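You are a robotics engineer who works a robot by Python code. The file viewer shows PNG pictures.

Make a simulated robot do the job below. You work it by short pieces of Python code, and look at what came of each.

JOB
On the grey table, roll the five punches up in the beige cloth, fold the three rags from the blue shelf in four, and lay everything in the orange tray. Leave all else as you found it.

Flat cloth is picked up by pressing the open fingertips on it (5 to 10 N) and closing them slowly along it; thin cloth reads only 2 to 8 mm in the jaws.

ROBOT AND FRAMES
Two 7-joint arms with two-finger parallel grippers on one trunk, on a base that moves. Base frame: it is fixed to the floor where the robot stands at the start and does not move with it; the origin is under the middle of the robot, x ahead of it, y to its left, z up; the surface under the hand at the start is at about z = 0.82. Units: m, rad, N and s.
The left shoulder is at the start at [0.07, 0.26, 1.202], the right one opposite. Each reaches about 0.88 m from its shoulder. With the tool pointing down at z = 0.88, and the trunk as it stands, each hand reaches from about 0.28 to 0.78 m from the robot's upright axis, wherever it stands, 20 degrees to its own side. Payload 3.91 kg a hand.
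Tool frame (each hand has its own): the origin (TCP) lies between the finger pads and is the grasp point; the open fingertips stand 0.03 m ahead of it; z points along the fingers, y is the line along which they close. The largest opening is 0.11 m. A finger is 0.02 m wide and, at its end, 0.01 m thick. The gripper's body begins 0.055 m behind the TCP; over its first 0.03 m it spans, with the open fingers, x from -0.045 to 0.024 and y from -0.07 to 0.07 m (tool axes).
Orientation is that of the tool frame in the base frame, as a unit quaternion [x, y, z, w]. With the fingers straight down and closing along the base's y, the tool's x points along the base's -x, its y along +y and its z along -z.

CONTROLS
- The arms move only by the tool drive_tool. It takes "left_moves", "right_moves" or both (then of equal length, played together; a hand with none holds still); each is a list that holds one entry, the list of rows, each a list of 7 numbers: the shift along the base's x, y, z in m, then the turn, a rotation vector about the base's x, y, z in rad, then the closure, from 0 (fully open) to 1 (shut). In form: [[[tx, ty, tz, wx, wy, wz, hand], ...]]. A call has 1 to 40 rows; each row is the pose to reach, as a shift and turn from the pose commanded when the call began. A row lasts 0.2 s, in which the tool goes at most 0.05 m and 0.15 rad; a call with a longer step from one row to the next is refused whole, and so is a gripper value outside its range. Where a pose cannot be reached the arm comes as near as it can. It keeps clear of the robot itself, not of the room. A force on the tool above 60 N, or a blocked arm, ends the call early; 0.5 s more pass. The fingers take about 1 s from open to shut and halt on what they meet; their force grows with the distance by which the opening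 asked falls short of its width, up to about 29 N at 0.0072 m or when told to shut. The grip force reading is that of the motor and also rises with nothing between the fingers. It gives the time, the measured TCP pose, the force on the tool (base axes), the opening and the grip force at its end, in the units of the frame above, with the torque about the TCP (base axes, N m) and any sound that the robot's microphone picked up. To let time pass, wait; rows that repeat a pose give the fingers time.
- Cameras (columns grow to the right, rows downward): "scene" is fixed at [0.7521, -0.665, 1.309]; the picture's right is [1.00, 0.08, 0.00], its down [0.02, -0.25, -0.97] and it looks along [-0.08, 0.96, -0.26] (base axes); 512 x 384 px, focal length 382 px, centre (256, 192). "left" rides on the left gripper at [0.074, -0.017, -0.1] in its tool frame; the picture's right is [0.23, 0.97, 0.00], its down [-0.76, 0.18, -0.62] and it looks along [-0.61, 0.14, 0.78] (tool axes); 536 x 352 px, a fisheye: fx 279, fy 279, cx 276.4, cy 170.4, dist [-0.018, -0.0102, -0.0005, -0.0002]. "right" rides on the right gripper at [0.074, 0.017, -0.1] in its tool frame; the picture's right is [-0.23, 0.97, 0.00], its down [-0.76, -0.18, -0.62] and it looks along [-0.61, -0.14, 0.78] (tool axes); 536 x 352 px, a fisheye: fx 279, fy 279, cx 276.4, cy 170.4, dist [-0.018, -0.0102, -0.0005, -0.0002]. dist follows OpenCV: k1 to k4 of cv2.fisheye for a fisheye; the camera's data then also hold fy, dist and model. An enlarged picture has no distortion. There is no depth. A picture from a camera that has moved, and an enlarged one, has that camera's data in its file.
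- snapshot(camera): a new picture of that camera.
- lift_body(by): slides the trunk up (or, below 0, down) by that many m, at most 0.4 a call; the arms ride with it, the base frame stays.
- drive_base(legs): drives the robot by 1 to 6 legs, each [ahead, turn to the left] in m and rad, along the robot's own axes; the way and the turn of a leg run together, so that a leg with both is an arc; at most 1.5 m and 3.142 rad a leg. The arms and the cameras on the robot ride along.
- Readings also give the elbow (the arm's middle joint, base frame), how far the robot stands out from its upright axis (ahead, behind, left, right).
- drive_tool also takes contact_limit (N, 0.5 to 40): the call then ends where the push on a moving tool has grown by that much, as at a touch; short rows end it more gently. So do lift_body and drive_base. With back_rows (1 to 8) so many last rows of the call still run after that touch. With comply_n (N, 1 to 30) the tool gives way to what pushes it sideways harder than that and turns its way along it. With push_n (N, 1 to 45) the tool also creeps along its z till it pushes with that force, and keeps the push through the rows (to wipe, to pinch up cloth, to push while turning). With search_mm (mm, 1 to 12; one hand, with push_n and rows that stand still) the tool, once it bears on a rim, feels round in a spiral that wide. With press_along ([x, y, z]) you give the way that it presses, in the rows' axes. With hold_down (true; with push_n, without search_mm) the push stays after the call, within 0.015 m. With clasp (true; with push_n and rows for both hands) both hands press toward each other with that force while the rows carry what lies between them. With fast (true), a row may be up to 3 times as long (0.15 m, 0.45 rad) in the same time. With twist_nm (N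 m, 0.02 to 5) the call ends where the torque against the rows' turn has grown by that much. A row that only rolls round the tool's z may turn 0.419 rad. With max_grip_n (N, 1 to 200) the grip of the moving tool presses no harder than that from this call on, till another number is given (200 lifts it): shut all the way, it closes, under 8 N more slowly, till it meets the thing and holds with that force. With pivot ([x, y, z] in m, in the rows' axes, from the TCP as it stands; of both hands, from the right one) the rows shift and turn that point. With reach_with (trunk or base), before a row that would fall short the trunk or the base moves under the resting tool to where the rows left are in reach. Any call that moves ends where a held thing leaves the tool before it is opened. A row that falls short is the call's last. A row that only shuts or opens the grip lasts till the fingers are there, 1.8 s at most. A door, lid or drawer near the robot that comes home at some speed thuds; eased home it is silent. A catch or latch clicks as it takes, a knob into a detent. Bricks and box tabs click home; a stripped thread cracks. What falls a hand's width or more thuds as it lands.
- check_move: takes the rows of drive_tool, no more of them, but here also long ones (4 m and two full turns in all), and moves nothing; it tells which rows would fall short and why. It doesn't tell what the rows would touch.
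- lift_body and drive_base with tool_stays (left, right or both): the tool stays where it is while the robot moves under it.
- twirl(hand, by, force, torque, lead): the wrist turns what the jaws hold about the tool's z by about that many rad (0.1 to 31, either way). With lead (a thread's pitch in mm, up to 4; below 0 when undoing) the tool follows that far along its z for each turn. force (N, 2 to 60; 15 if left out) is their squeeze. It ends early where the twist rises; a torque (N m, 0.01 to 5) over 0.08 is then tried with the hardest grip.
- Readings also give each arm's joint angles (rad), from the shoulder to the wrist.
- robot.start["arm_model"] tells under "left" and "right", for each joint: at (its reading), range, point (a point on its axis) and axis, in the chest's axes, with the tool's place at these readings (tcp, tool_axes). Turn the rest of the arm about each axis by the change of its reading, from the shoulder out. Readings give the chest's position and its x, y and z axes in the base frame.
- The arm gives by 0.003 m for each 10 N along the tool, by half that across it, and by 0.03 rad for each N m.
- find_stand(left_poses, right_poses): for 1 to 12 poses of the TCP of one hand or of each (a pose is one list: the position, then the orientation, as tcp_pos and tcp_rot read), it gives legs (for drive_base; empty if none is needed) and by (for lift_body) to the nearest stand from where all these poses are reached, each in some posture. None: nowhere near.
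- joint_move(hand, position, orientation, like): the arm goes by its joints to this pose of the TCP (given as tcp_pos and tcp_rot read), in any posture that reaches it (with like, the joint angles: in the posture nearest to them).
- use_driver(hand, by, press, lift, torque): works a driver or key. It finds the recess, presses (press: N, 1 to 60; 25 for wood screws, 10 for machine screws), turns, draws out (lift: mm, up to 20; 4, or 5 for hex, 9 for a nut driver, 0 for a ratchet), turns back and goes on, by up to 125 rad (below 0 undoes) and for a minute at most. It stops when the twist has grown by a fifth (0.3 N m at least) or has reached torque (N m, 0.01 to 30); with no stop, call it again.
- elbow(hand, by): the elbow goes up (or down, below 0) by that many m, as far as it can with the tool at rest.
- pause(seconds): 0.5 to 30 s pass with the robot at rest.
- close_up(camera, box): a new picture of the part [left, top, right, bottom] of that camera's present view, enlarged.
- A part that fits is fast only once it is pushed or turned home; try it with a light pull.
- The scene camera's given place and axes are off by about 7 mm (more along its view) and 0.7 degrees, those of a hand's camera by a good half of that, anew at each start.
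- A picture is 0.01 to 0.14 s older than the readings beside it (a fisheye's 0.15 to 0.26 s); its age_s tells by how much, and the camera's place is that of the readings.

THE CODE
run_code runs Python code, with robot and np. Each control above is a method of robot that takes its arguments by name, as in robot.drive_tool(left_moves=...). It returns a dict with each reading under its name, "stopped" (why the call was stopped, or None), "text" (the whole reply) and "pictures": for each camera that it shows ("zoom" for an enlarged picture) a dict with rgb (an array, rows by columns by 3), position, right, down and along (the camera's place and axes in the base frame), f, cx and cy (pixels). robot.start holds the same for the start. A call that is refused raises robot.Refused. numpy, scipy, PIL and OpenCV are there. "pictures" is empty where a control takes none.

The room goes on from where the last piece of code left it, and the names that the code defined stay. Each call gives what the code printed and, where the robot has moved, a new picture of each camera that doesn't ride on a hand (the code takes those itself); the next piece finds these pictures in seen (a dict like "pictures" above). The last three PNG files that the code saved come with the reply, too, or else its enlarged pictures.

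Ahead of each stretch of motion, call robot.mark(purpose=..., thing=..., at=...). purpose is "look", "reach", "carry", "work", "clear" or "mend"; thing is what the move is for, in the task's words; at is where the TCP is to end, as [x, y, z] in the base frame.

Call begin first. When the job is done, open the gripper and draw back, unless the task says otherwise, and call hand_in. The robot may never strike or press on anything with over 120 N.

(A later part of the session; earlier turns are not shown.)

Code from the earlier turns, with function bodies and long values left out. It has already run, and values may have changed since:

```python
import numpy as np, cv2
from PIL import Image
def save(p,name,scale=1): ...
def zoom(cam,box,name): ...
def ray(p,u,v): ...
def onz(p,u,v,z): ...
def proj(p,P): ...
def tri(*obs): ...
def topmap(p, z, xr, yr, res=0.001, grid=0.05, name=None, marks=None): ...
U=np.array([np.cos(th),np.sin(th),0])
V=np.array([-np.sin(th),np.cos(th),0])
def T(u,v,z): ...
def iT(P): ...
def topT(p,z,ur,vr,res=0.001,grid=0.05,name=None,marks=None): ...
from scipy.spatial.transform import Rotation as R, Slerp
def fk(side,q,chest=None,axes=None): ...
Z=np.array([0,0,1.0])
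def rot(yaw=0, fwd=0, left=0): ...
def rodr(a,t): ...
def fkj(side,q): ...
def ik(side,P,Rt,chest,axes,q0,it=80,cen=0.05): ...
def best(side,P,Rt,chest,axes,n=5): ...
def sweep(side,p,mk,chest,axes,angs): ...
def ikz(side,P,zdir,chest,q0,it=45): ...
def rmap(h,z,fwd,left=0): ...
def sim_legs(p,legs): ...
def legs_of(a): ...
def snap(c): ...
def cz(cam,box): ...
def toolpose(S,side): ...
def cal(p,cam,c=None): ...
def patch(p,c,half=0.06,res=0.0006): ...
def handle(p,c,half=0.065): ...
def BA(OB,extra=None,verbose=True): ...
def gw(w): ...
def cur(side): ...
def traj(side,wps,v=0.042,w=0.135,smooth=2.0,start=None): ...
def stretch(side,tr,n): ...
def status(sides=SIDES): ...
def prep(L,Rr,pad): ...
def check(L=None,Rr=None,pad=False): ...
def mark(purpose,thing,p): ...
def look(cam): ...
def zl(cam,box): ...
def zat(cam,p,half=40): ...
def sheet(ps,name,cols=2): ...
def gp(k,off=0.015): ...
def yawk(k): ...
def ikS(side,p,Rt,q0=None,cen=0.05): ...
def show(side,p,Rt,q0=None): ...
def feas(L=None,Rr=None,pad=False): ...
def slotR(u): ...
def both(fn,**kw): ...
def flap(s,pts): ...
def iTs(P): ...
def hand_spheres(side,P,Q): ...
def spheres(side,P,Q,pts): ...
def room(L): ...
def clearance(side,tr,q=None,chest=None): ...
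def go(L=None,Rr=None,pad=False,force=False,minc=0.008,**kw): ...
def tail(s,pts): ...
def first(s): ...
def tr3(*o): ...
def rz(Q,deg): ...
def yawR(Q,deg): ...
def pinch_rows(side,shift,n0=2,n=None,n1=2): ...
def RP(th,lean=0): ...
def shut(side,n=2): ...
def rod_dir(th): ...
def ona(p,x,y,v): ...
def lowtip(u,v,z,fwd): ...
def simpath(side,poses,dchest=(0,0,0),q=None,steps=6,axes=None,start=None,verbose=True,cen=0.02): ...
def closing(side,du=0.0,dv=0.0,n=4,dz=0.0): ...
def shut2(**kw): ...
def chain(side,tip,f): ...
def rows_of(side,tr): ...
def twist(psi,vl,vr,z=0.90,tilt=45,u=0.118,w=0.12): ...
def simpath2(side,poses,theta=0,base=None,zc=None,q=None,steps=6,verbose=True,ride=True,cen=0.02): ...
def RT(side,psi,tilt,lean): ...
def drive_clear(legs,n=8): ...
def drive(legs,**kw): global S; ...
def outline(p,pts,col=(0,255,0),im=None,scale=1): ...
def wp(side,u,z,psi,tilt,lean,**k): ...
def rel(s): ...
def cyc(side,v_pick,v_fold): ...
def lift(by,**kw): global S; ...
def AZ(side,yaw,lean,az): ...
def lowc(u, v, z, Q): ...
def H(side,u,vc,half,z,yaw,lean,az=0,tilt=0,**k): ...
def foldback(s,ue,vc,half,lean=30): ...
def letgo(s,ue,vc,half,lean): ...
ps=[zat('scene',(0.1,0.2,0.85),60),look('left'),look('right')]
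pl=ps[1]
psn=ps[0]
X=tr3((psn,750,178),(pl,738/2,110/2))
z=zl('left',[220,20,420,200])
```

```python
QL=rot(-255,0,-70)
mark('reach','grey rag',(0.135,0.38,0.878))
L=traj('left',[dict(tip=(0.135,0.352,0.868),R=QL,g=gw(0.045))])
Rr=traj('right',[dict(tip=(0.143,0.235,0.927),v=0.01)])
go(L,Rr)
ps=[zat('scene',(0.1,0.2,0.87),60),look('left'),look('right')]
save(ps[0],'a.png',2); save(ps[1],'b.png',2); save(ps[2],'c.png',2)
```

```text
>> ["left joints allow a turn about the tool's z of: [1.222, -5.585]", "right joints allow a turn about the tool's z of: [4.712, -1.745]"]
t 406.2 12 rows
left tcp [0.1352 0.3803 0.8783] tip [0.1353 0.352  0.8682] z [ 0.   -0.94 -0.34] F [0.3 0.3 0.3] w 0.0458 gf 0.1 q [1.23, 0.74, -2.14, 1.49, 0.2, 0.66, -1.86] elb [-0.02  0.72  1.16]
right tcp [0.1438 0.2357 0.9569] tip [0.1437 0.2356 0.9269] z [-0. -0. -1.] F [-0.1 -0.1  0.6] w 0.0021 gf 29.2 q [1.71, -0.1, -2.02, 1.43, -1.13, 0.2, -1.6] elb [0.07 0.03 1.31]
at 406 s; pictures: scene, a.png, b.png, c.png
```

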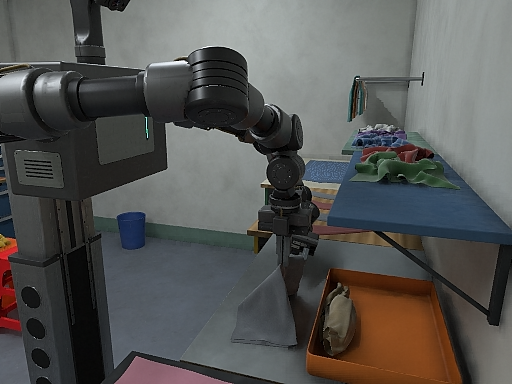

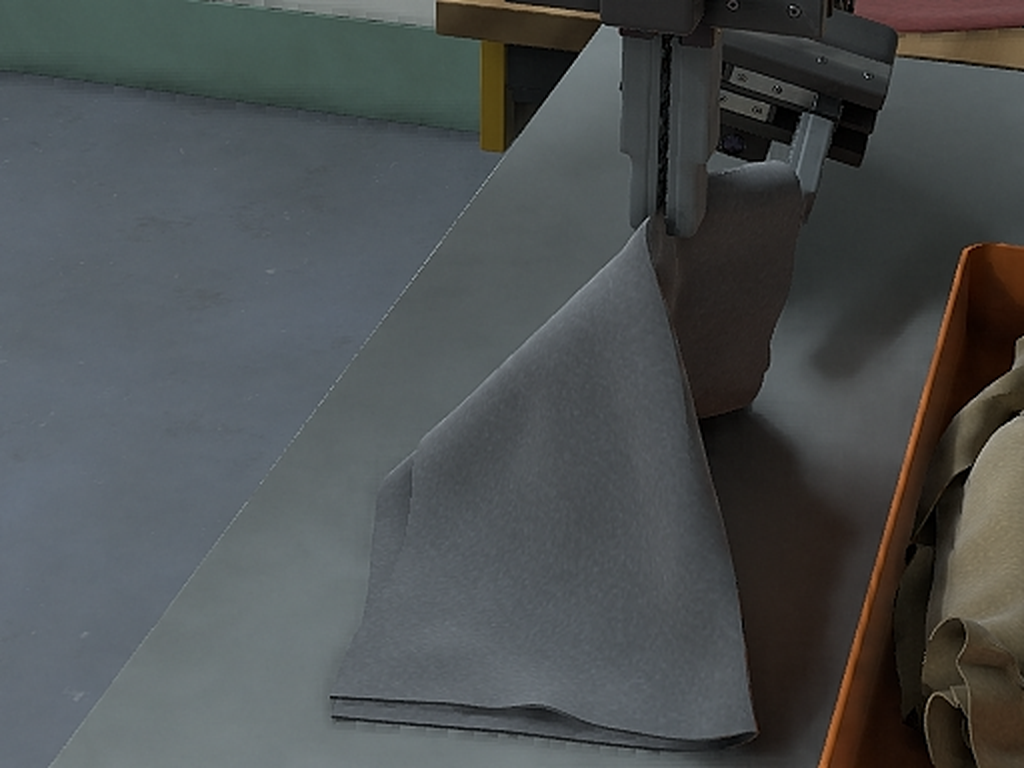

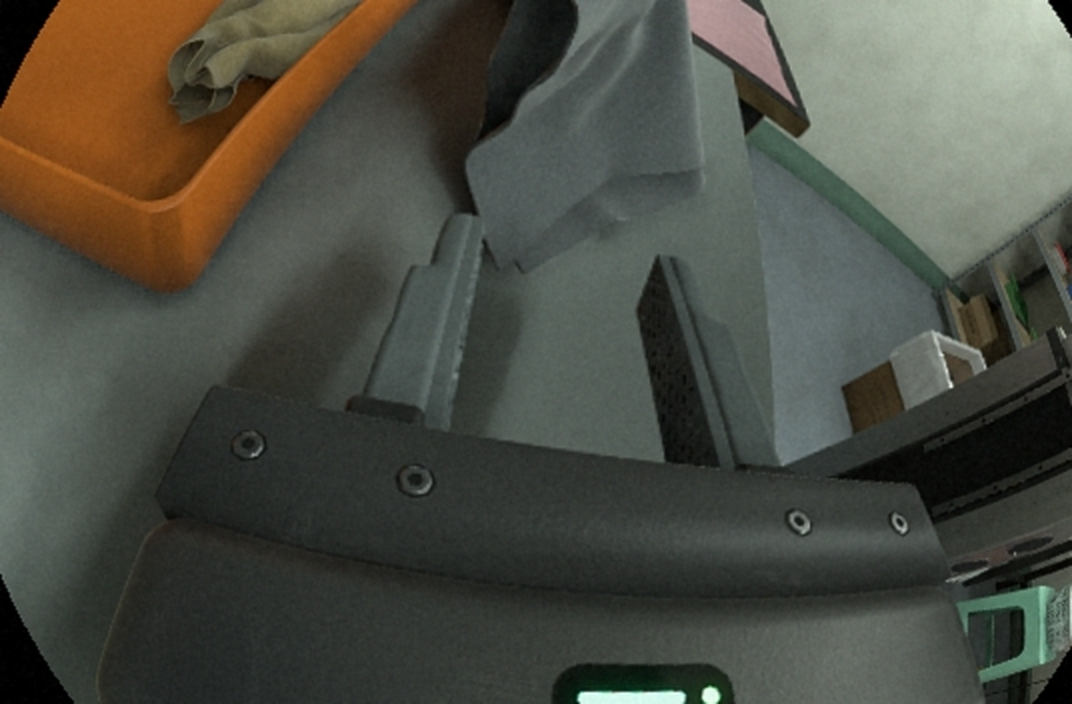

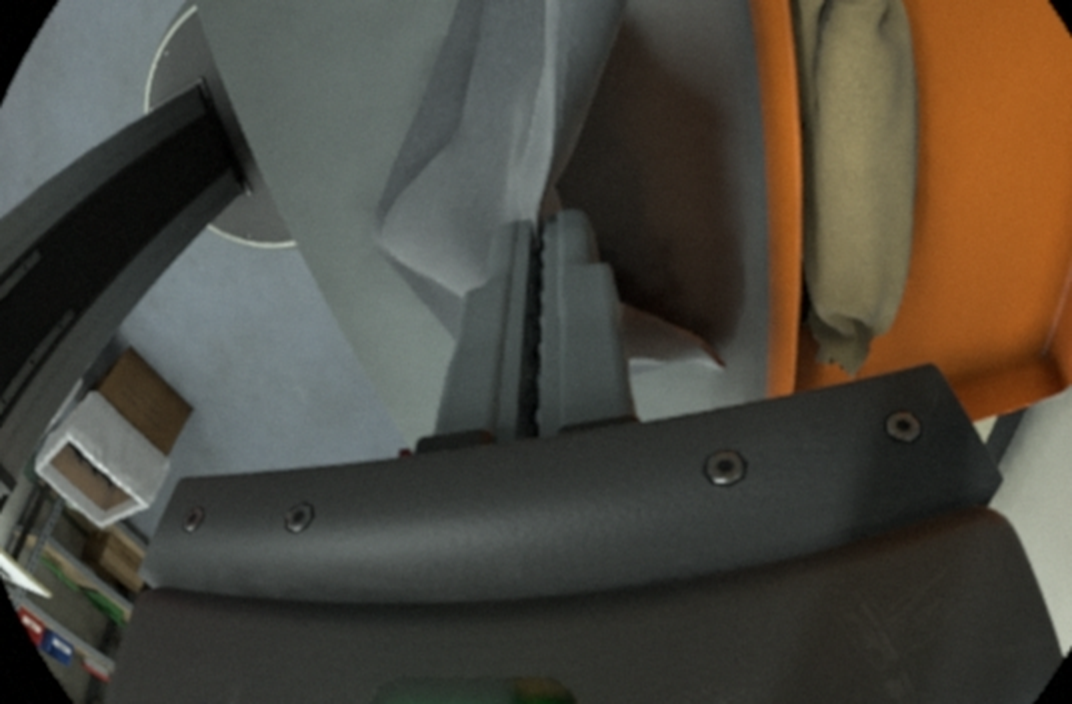

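```python
psn,pl,pr=ps
print(tr3((psn,752/2,406/2),(pl,468/2,160/2)))
for x,y in [(800,180),(795,230),(782,290),(770,350),(762,390)]:
    print([ona(psn,x/2,y/2,v) for v in (0.29,0.30,0.31)])
for x,y in [(468,160),(482,130),(490,70),(513,2),(505,125),(530,90),(560,55),(577,15)]:
    print((x,y),[ona(pl,x/2,y/2,v) for v in (0.29,0.30,0.31)])
print(iT(onz(pl,520/2,270/2,0.824)),iT(onz(pl,500/2,266/2,0.822)))
save(zl('left',[190,0,370,180]),'a.png',2)
```

```text
(array([0.1681, 0.2877, 0.828 ]), array([0.4, 0.4]))
[array([0.1824, 0.29  , 0.9229]), array([0.1808, 0.3   , 0.9184]), array([0.1792, 0.31  , 0.9138])]
[array([0.1814, 0.29  , 0.9025]), array([0.1798, 0.3   , 0.8977]), array([0.1782, 0.31  , 0.8929])]
[array([0.1775, 0.29  , 0.8771]), array([0.1759, 0.3   , 0.872 ]), array([0.1743, 0.31  , 0.8669])]
[array([0.174 , 0.29  , 0.8514]), array([0.1724, 0.3   , 0.846 ]), array([0.1707, 0.31  , 0.8406])]
[array([0.1716, 0.29  , 0.8341]), array([0.17  , 0.3   , 0.8285]), array([0.1683, 0.31  , 0.8228])]
(468, 160) [array([0.1678, 0.29  , 0.83  ]), array([0.1681, 0.3   , 0.8388]), array([0.1685, 0.31  , 0.8475])]
(482, 130) [array([0.1683, 0.29  , 0.8461]), array([0.1686, 0.3   , 0.8539]), array([0.1689, 0.31  , 0.8616])]
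(490, 70) [array([0.1755, 0.29  , 0.8711]), array([0.1754, 0.3   , 0.8773]), array([0.1752, 0.31  , 0.8835])]
(513, 2) [array([0.1792, 0.29  , 0.8981]), array([0.1788, 0.3   , 0.9026]), array([0.1785, 0.31  , 0.9072])]
(505, 125) [array([0.1618, 0.29  , 0.8526]), array([0.1625, 0.3   , 0.86  ]), array([0.1632, 0.31  , 0.8673])]
(530, 90) [array([0.1604, 0.29  , 0.8707]), array([0.1611, 0.3   , 0.877 ]), array([0.1619, 0.31  , 0.8832])]
(560, 55) [array([0.1579, 0.29  , 0.8882]), array([0.1588, 0.3   , 0.8933]), array([0.1598, 0.31  , 0.8985])]
(577, 15) [array([0.1601, 0.29  , 0.9038]), array([0.1609, 0.3   , 0.908 ]), array([0.1617, 0.31  , 0.9122])]
[0.13496551 0.32514371 0.824     ] [0.14196163 0.32553353 0.822     ]
at 406 s; pictures: a.png
```

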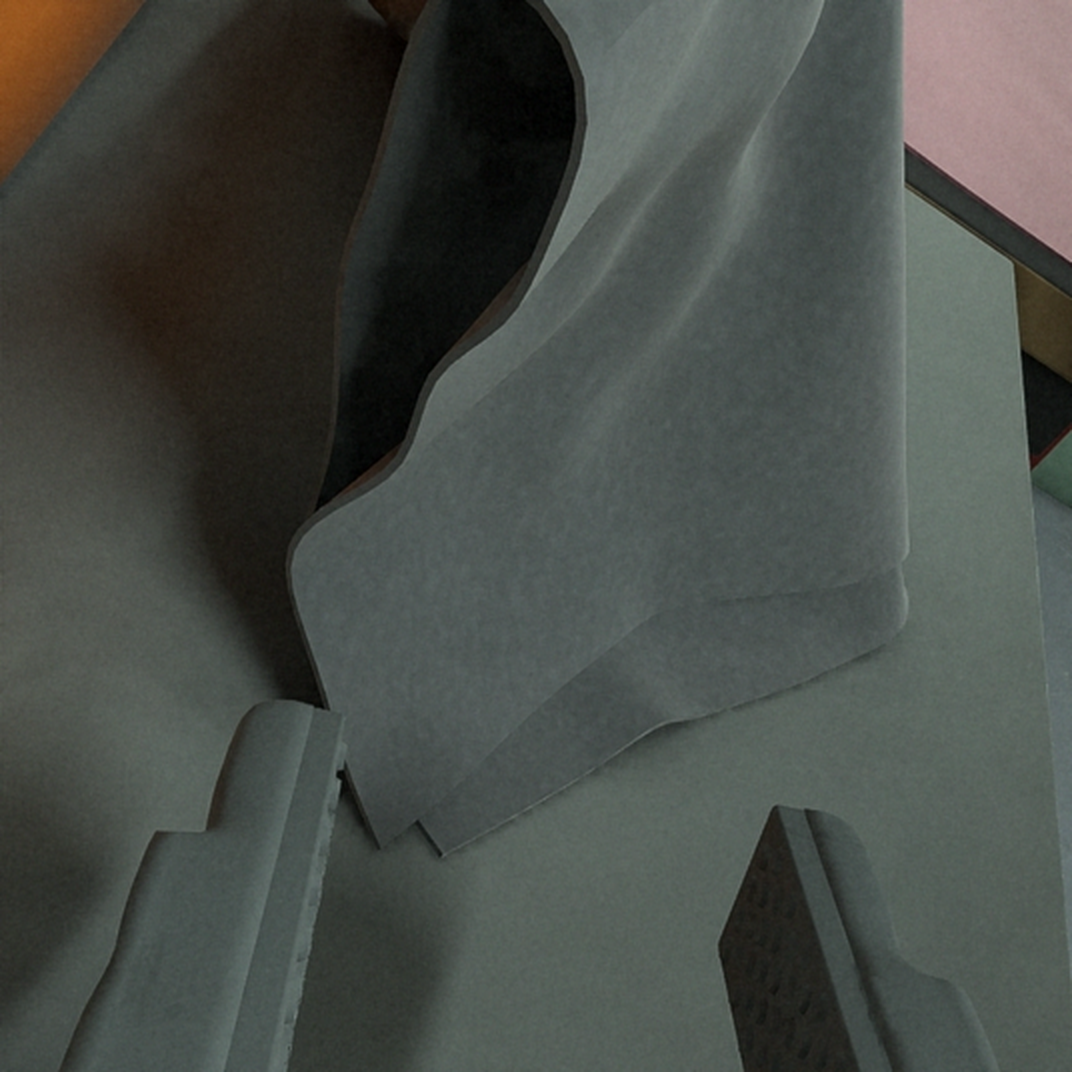

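```python
Qr=yawR(cur('right')[1],15)
QL=yawR(rot(-262,0,-70),-8)
print(np.round(np.stack([U,V,Z])@QL,2))
mark('reach','grey rag',(0.135,0.36,0.878))
L=traj('left',[dict(tip=(0.133,0.335,0.868),R=QL,g=gw(0.05))])
Rr=traj('right',[dict(tip=(0.118,0.235,0.929),R=Qr,v=0.01)])
go(L,Rr)
ps=[zat('scene',(0.1,0.2,0.87),60),look('left'),look('right')]
save(ps[0],'a.png',2); save(ps[1],'b.png',2); save(ps[2],'c.png',2)
```

```text
[[ 0.09 -0.99 -0.13]
 [-0.35  0.09 -0.93]
 [ 0.93  0.13 -0.34]]
  >> ["left joints allow a turn about the tool's z of: [1.222, -5.934]", "right joints allow a turn about the tool's z of: [4.887, -1.571]"]
t 407.7 5 rows
left tcp [0.1371 0.3631 0.878 ] tip [0.1332 0.3352 0.8676] z [-0.13 -0.93 -0.35] F [-0.   0.6  0.5] w 0.0498 gf 0.0 q [1.27, 0.65, -2.2, 1.4, 0.19, 0.78, -2.0] elb [0.   0.69 1.16]
right tcp [0.1174 0.2349 0.9587] tip [0.1174 0.2347 0.9287] z [-0. -0. -1.] F [ 0.1 -0.1  0.5] w 0.0021 gf 28.8 q [1.74, -0.1, -2.03, 1.56, -1.1, 0.17, -1.75] elb [0.07 0.02 1.32]
at 408 s; pictures: scene, a.png, b.png, c.png
```

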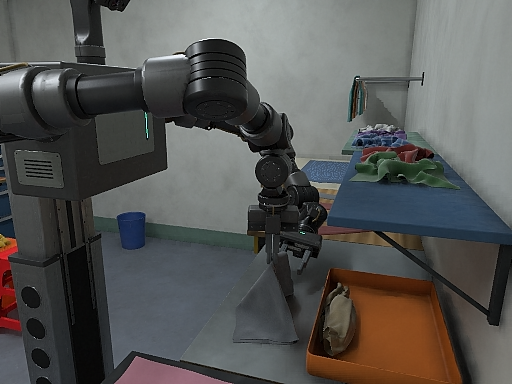

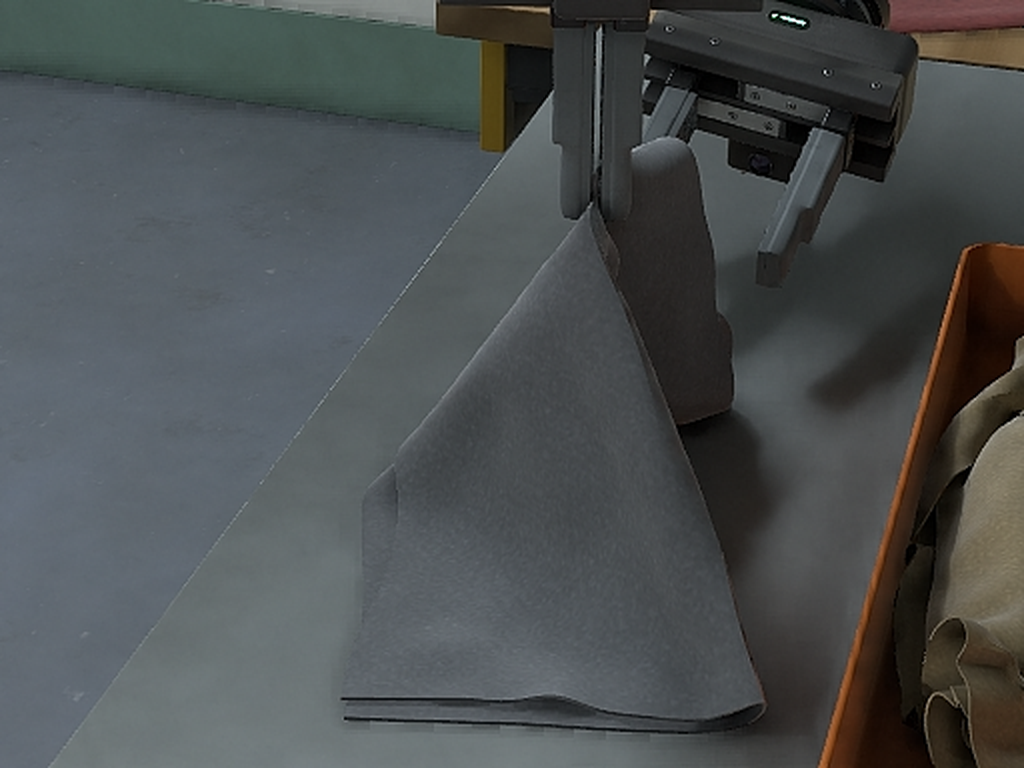

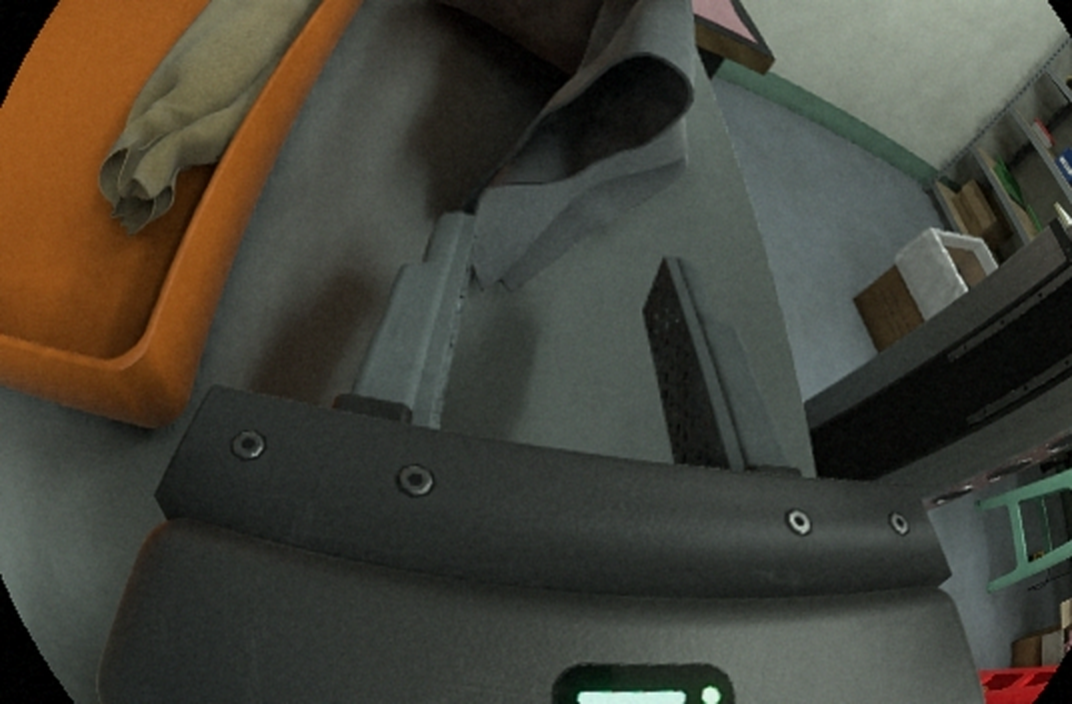

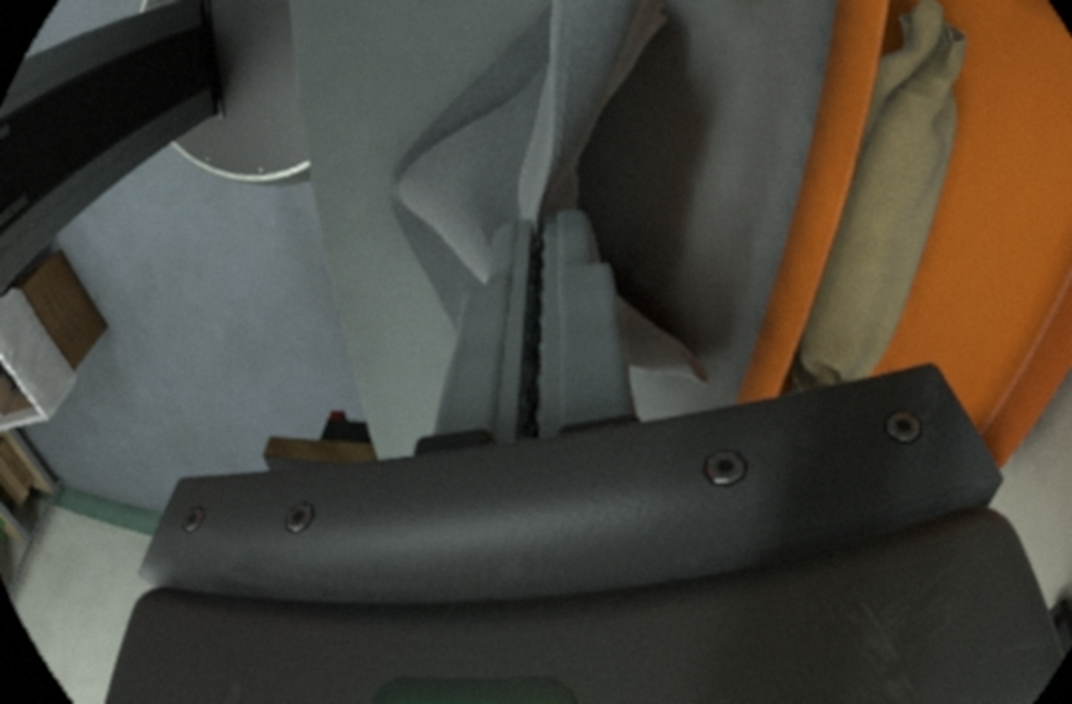

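```python
psn,pl,pr=ps
print(tr3((psn,733/2,410/2),(pl,478/2,200/2)))
print(tr3((psn,678/2,138/2),(pl,680/2,68/2)))
for x,y in [(700,180),(715,260),(718,315),(732,340),(733,380)]:
    print([ona(psn,x/2,y/2,v) for v in (0.29,0.30,0.31)])
for x,y in [(488,186),(525,135),(555,108),(610,68),(650,54),(690,90),(660,135),(600,160),(560,180)]:
    print((x,y),[ona(pl,x/2,y/2,v) for v in (0.29,0.30,0.31)])
print(iT(onz(pl,512/2,290/2,0.822)),iT(onz(pl,484/2,288/2,0.824)),iT(onz(pl,685/2,165/2,0.824)))
```

```text
(array([0.1566, 0.2839, 0.828 ]), array([5.3, 5.3]))
(array([0.1273, 0.3187, 0.9222]), array([2.6, 2.6]))
[array([0.1445, 0.29  , 0.9174]), array([0.1425, 0.3   , 0.9128]), array([0.1404, 0.31  , 0.9082])]
[array([0.1514, 0.29  , 0.8855]), array([0.1495, 0.3   , 0.8804]), array([0.1475, 0.31  , 0.8754])]
[array([0.1534, 0.29  , 0.8627]), array([0.1515, 0.3   , 0.8575]), array([0.1496, 0.31  , 0.8522])]
[array([0.1592, 0.29  , 0.8532]), array([0.1574, 0.3   , 0.8478]), array([0.1555, 0.31  , 0.8424])]
[array([0.1602, 0.29  , 0.8363]), array([0.1584, 0.3   , 0.8308]), array([0.1566, 0.31  , 0.8252])]
(488, 186) [array([0.1508, 0.29  , 0.8435]), array([0.1526, 0.3   , 0.8532]), array([0.1544, 0.31  , 0.8629])]
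(525, 135) [array([0.1455, 0.29  , 0.8692]), array([0.1477, 0.3   , 0.877 ]), array([0.1498, 0.31  , 0.8848])]
(555, 108) [array([0.1402, 0.29  , 0.8823]), array([0.1428, 0.3   , 0.8892]), array([0.1453, 0.31  , 0.8961])]
(610, 68) [array([0.1306, 0.29  , 0.9016]), array([0.1338, 0.3   , 0.9071]), array([0.1371, 0.31  , 0.9126])]
(650, 54) [array([0.1221, 0.29  , 0.9104]), array([0.126 , 0.3   , 0.9152]), array([0.1298, 0.31  , 0.9201])]
(690, 90) [array([0.1055, 0.29  , 0.9037]), array([0.1105, 0.3   , 0.909 ]), array([0.1156, 0.31  , 0.9143])]
(660, 135) [array([0.1057, 0.29  , 0.8841]), array([0.1107, 0.3   , 0.8908]), array([0.1158, 0.31  , 0.8976])]
(600, 160) [array([0.1192, 0.29  , 0.8671]), array([0.1233, 0.3   , 0.8751]), array([0.1273, 0.31  , 0.883 ])]
(560, 180) [array([0.1284, 0.29  , 0.854 ]), array([0.1318, 0.3   , 0.8629]), array([0.1352, 0.31  , 0.8718])]
[0.13497103 0.31604948 0.822     ] [0.14538477 0.31883528 0.824     ] [0.0492268  0.21967958 0.824     ]
at 408 s; pictures: none, as the robot has not moved
```

```python
QL=yawR(rot(-270,0,-83),-8)
L=traj('left',[dict(tip=(0.141,0.312,0.870),R=QL,v=0.02,w=0.09),dict(tip=(0.136,0.274,0.868),v=0.016)])
print(min(clearance('left',L),key=lambda a:a[0]))
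mark('reach','grey rag',(0.14,0.303,0.872))
go(L,None,minc=0.004)
ps=[zat('scene',(0.1,0.2,0.87),60),look('left'),look('right')]
save(ps[0],'a.png',2); save(ps[1],'b.png',2)
```

```text
(0.00782898207130312, 'body', 'tray front')
  clearance left row 7 0.008 ('body', 'tray front')
  >> ["left joints allow a turn about the tool's z of: [1.396, -6.283]"]
t 409.8 8 rows
left tcp [0.1396 0.3032 0.8716] tip [0.1353 0.2737 0.8679] z [-0.14 -0.98 -0.12] F [0.1 0.7 0. ] w 0.0498 gf 0.1 q [1.07, 0.52, -2.03, 1.22, 0.35, 0.91, -2.04] elb [-0.    0.65  1.1 ]
at 410 s; pictures: scene, a.png, b.png
```

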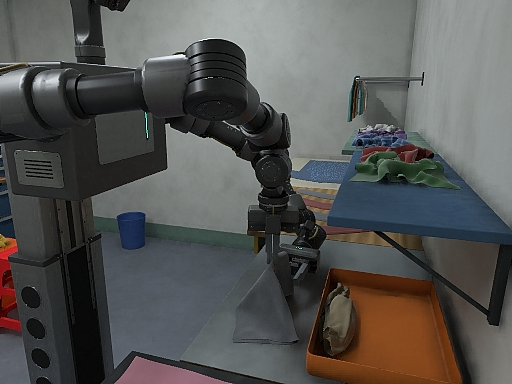

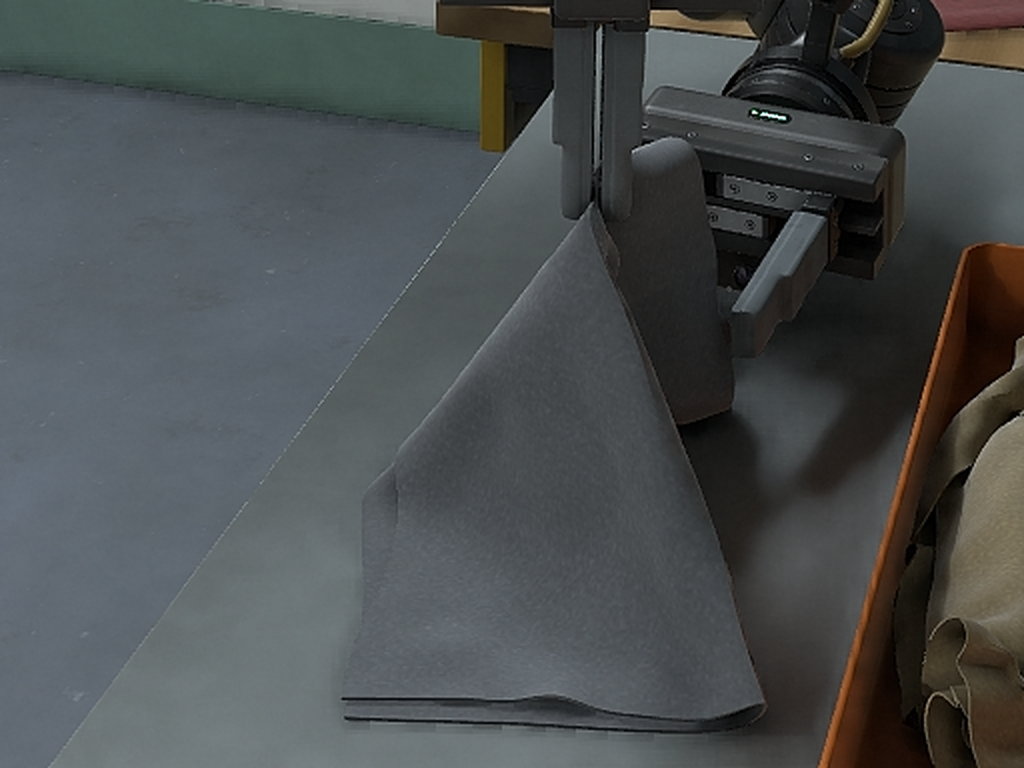

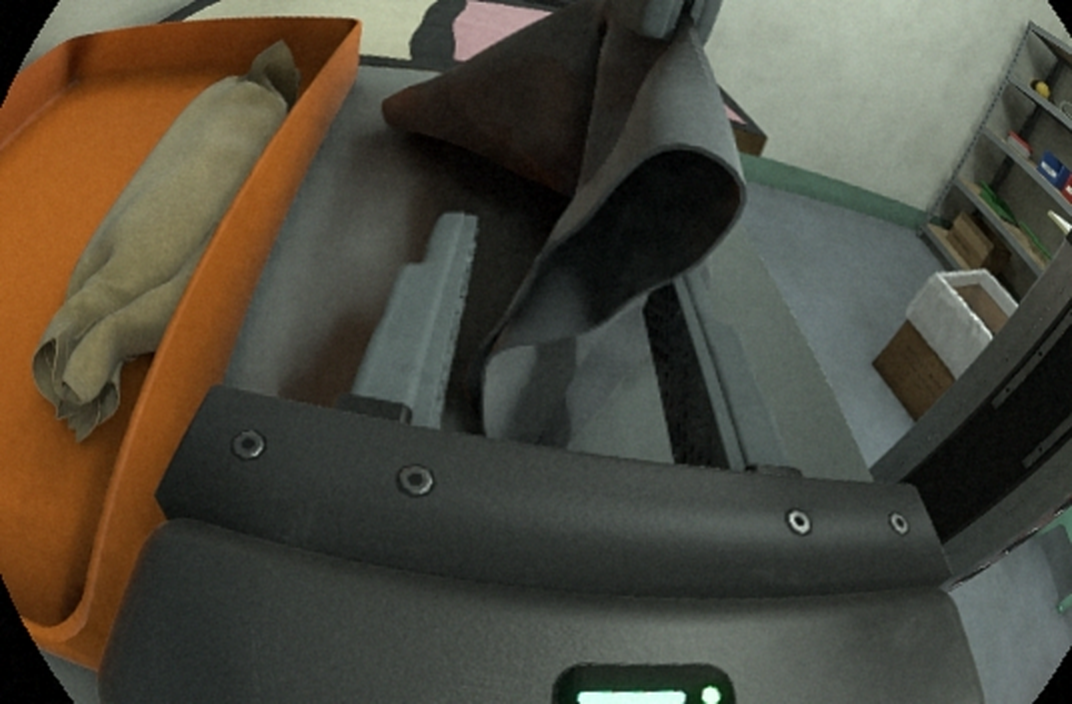

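```python
shut('left',1)
ps=[zat('scene',(0.1,0.2,0.87),60),look('left'),look('right')]
save(ps[0],'a.png',2); save(ps[1],'b.png',2)
```

```text
clearance left row 0 0.008 ('body', 'tray front')
  >> ["left joints allow a turn about the tool's z of: [1.396, -6.283]"]
t 410.8 1 rows
left tcp [0.14   0.3031 0.8722] tip [0.1357 0.2736 0.8685] z [-0.14 -0.98 -0.12] F [-0.   0.5  0. ] w 0.0027 gf 29.0 q [1.07, 0.52, -2.03, 1.22, 0.35, 0.91, -2.04] elb [-0.    0.65  1.1 ]
at 411 s; pictures: scene, a.png, b.png
```

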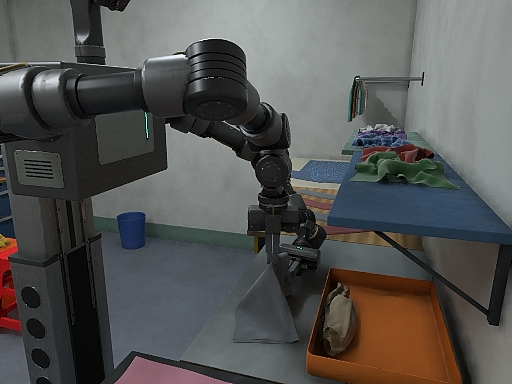

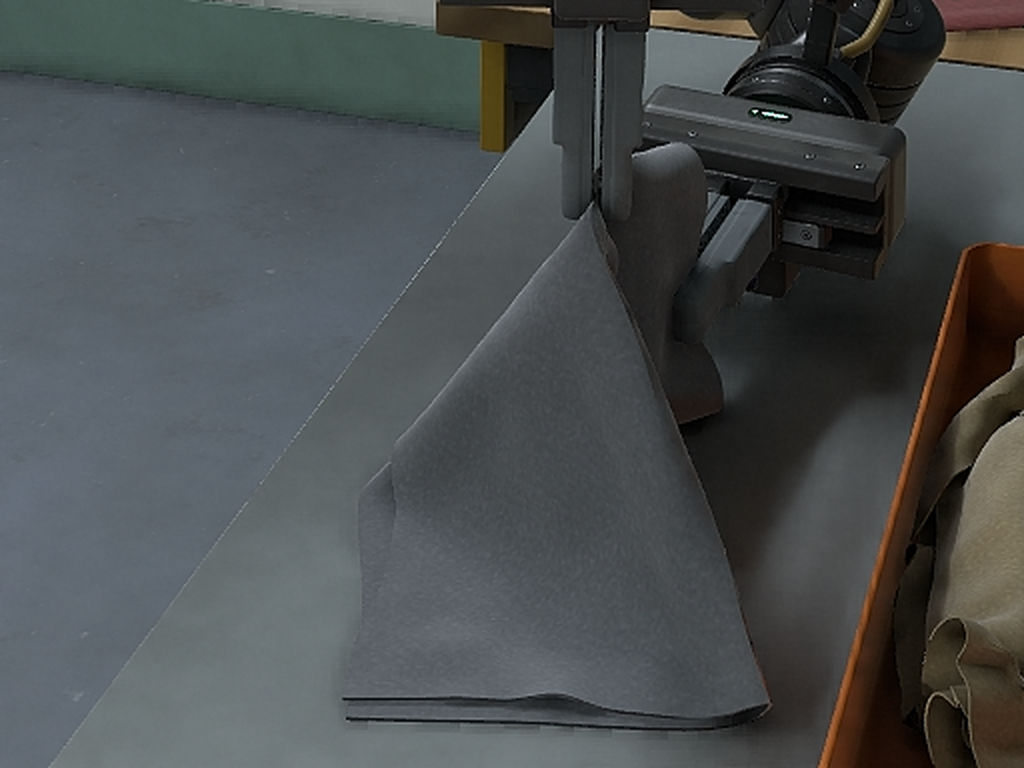

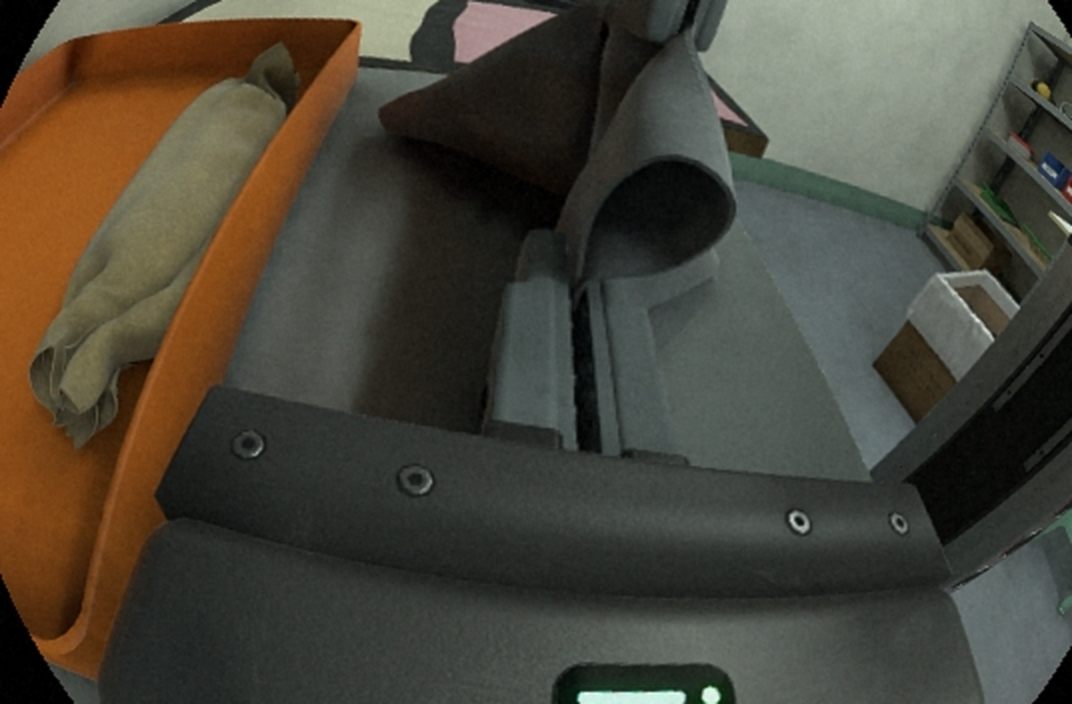

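```python
M=np.stack([U,V,Z])
def tipof(side):
    P,Q=cur(side); return P+0.03*Q[:,2]
def Qend(t,phi=12,az=0):
    # left hand holding the strip's end; t = tilt from vertical (hand on the left), phi = cloth's skew in the jaws
    return yawR(rot(-180,0,-t)@R.from_rotvec([0,-np.radians(phi),0]).as_matrix(),az)
print(np.round(M@Qend(70),2))
Ql=cur('left')[1]; rel=Ql.T@(tipof('right')-tipof('left')); print(rel)
L=traj('left',[dict(tip=(0.118,0.295,0.888),R=R.from_matrix([Ql,Qend(68)]).mean().as_matrix()),dict(tip=(0.10,0.315,0.885),R=Qend(68))])
Qr0=cur('right')[1]; sl=Slerp([0,1],R.from_matrix([Qr0,rot(270)]))
Rr=[]
for k,(P,Q,g) in enumerate(L):
    Qr=sl((k+1)/len(L)).as_matrix(); tp=P+0.03*Q[:,2]+Q@(rel*(1-0.06*(k+1)/len(L))); Rr.append((tp-0.03*Qr[:,2],Qr,1.0))
    print(np.round(iT(P+0.03*Q[:,2]),3),np.round(iT(tp),3))
print(feas(L,Rr)); print(min(clearance('left',L),key=lambda a:a[0]),min(clearance('right',Rr),key=lambda a:a[0]))
```

```text
[[ 0.98  0.   -0.21]
 [-0.2  -0.34 -0.92]
 [-0.07  0.94 -0.33]]
[0.06492914 0.01267097 0.03329019]
[0.135 0.274 0.869] [0.119 0.235 0.93 ]
[0.133 0.277 0.872] [0.123 0.236 0.932]
[0.131 0.28  0.875] [0.129 0.237 0.933]
[0.128 0.283 0.878] [0.134 0.238 0.934]
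[0.125 0.287 0.881] [0.139 0.24  0.934]
[0.122 0.29  0.883] [0.144 0.242 0.933]
[0.12  0.293 0.886] [0.148 0.244 0.931]
[0.117 0.296 0.887] [0.151 0.247 0.926]
[0.114 0.3   0.887] [0.154 0.25  0.92 ]
[0.111 0.303 0.887] [0.156 0.253 0.912]
[0.109 0.306 0.886] [0.157 0.257 0.904]
[0.106 0.309 0.886] [0.157 0.261 0.896]
[0.103 0.312 0.885] [0.156 0.265 0.888]
[0.101 0.314 0.885] [0.154 0.269 0.882]
[0.1   0.315 0.885] [0.153 0.27  0.88 ]
(True, 'every row is in reach')
(0.009270387458618108, 'body', 'tray front') (0.048373223719621126, 'j6', 'blue shelf')
at 411 s; pictures: scene
```

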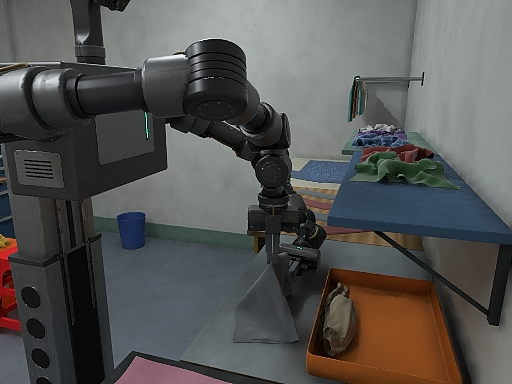

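```python
mark('work','grey rag',(0.106,0.343,0.895))
go(L,Rr,minc=0.004)
mark('clear','grey rag',(0.14,0.06,0.99))
Rr=traj('right',[dict(tip=(0.155,0.27,0.882),g=gw(0.022),n=2),dict(tip=(0.157,0.255,0.915),v=0.018),dict(tip=(0.14,0.06,0.96))])
n0=5
Lm=traj('left',[dict(tip=(0.098,0.41,0.875),R=Qend(62),v=0.016)])
L=[(*cur('left'),1.0)]*n0+Lm
go(L,Rr,pad=True)
ps=[zat('scene',(0.1,0.28,0.85),55),look('left'),look('right')]
save(ps[0],'a.png',2); save(ps[1],'b.png',2); save(ps[2],'c.png',2)
```

```text
clearance left row 0 0.009 ('body', 'tray front')
  >> ["left joints allow a turn about the tool's z of: [2.618, -4.189]", "right joints allow a turn about the tool's z of: [4.887, -1.571]"]
t 414.3 15 rows
left tcp [0.1067 0.3424 0.8955] tip [0.1004 0.3152 0.8845] z [-0.21 -0.91 -0.37] F [0.2 0.2 0. ] w 0.0027 gf 29.3 q [1.2, 0.7, -1.9, 1.53, -0.25, 0.72, -0.71] elb [-0.01  0.7   1.15]
right tcp [0.1541 0.2703 0.9102] tip [0.1541 0.2703 0.8802] z [ 0.  0. -1.] F [-0.  -0.4  0.9] w 0.0021 gf 28.7 q [1.61, -0.22, -2.08, 1.21, -1.09, 0.21, -1.68] elb [0.06 0.07 1.27]
  >> ["left joints allow a turn about the tool's z of: [2.443, -4.189]", "right joints allow a turn about the tool's z of: [4.712, -1.396]"]
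t 417.7 13 rows
left tcp [0.1031 0.4358 0.8885] tip [0.0971 0.4099 0.8748] z [-0.2  -0.87 -0.46] F [ 0.3  0.3 -0.1] w 0.0027 gf 29.0 q [1.27, 0.84, -1.99, 1.51, -0.35, 0.8, -0.81] elb [-0.04  0.74  1.18]
right tcp [0.1392 0.0597 0.9897] tip [0.1393 0.0597 0.9597] z [ 0.  0. -1.] F [-0.1 -0.   0.5] w 0.021 gf 0.0 q [1.82, 0.35, -2.06, 1.82, -1.13, 0.13, -1.71] elb [ 0.06 -0.14  1.35]
at 418 s; pictures: scene, a.png, b.png, c.png
```

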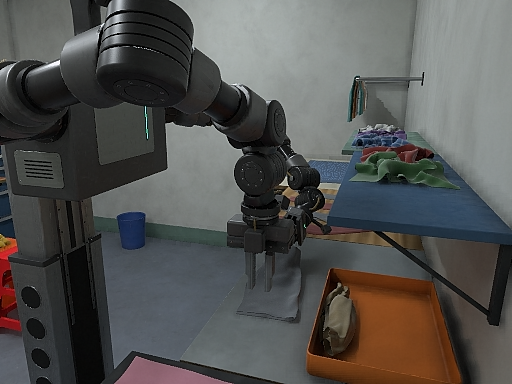

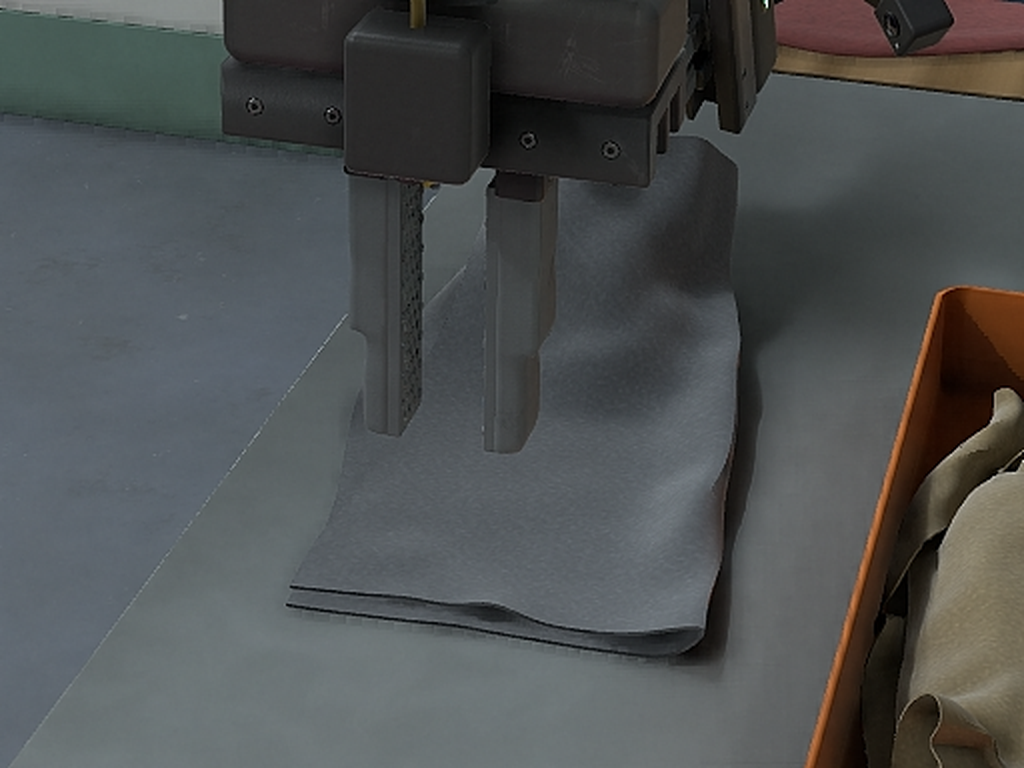

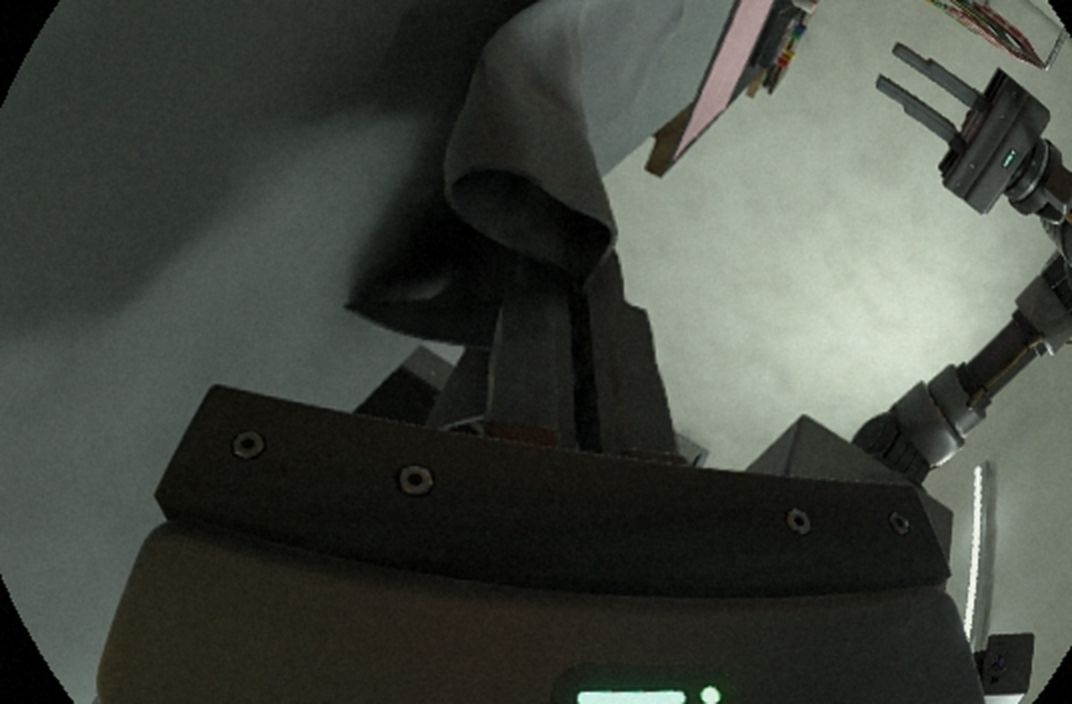

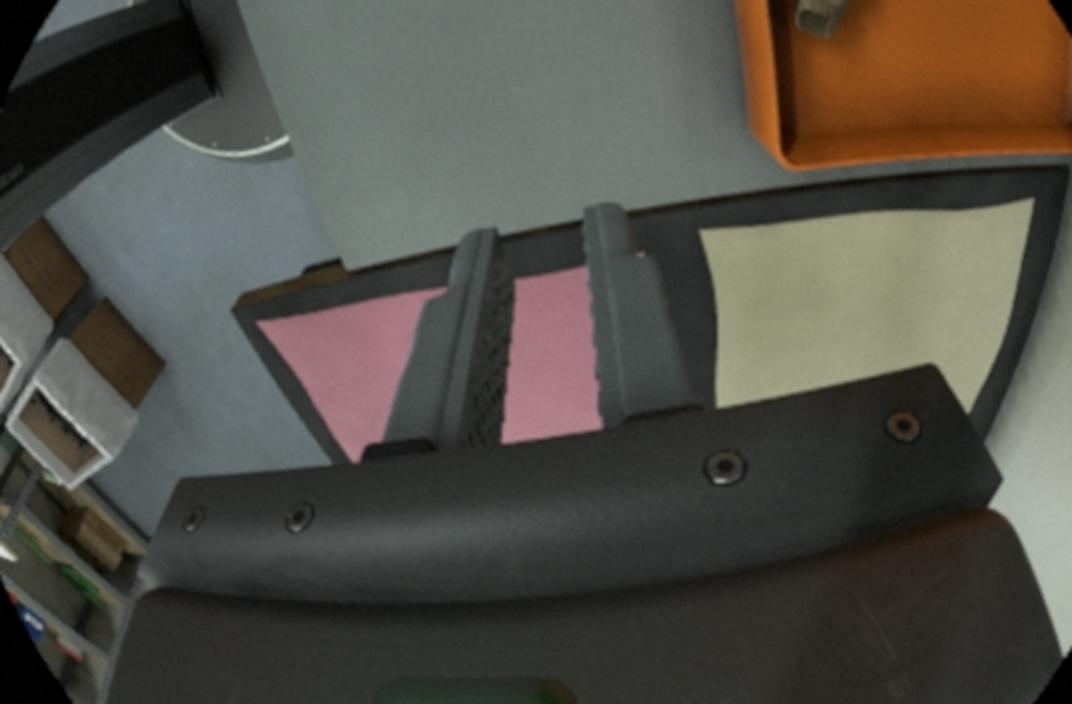

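```python
psn,pl,pr=ps
for x,y,z in [(287,606,0.821),(290,588,0.826),(490,632,0.821),(680,655,0.821),(703,635,0.827)]:
    print(np.round(iT(onz(psn,x/2,y/2,z)),4))
print('hem corner',[np.round(iT(onz(pl,347/2,305/2,z)),3) for z in (0.821,0.83)])
save(topT(psn,0.824,(0.0,0.25),(0.1,0.45),res=0.0005),'a.png') if False else Image.fromarray(topT(psn,0.824,(0.0,0.25),(0.1,0.45),res=0.0005)).save('a.png')
save(zl('left',[150,40,350,240]),'b.png',2)
```

```text
[0.0543 0.168  0.821 ]
[0.0544 0.1707 0.826 ]
[0.1208 0.1742 0.821 ]
[0.1811 0.1806 0.821 ]
[0.1874 0.1845 0.827 ]
hem corner [array([0.066, 0.441, 0.821]), array([0.08 , 0.449, 0.83 ])]
at 418 s; pictures: a.png, b.png
```

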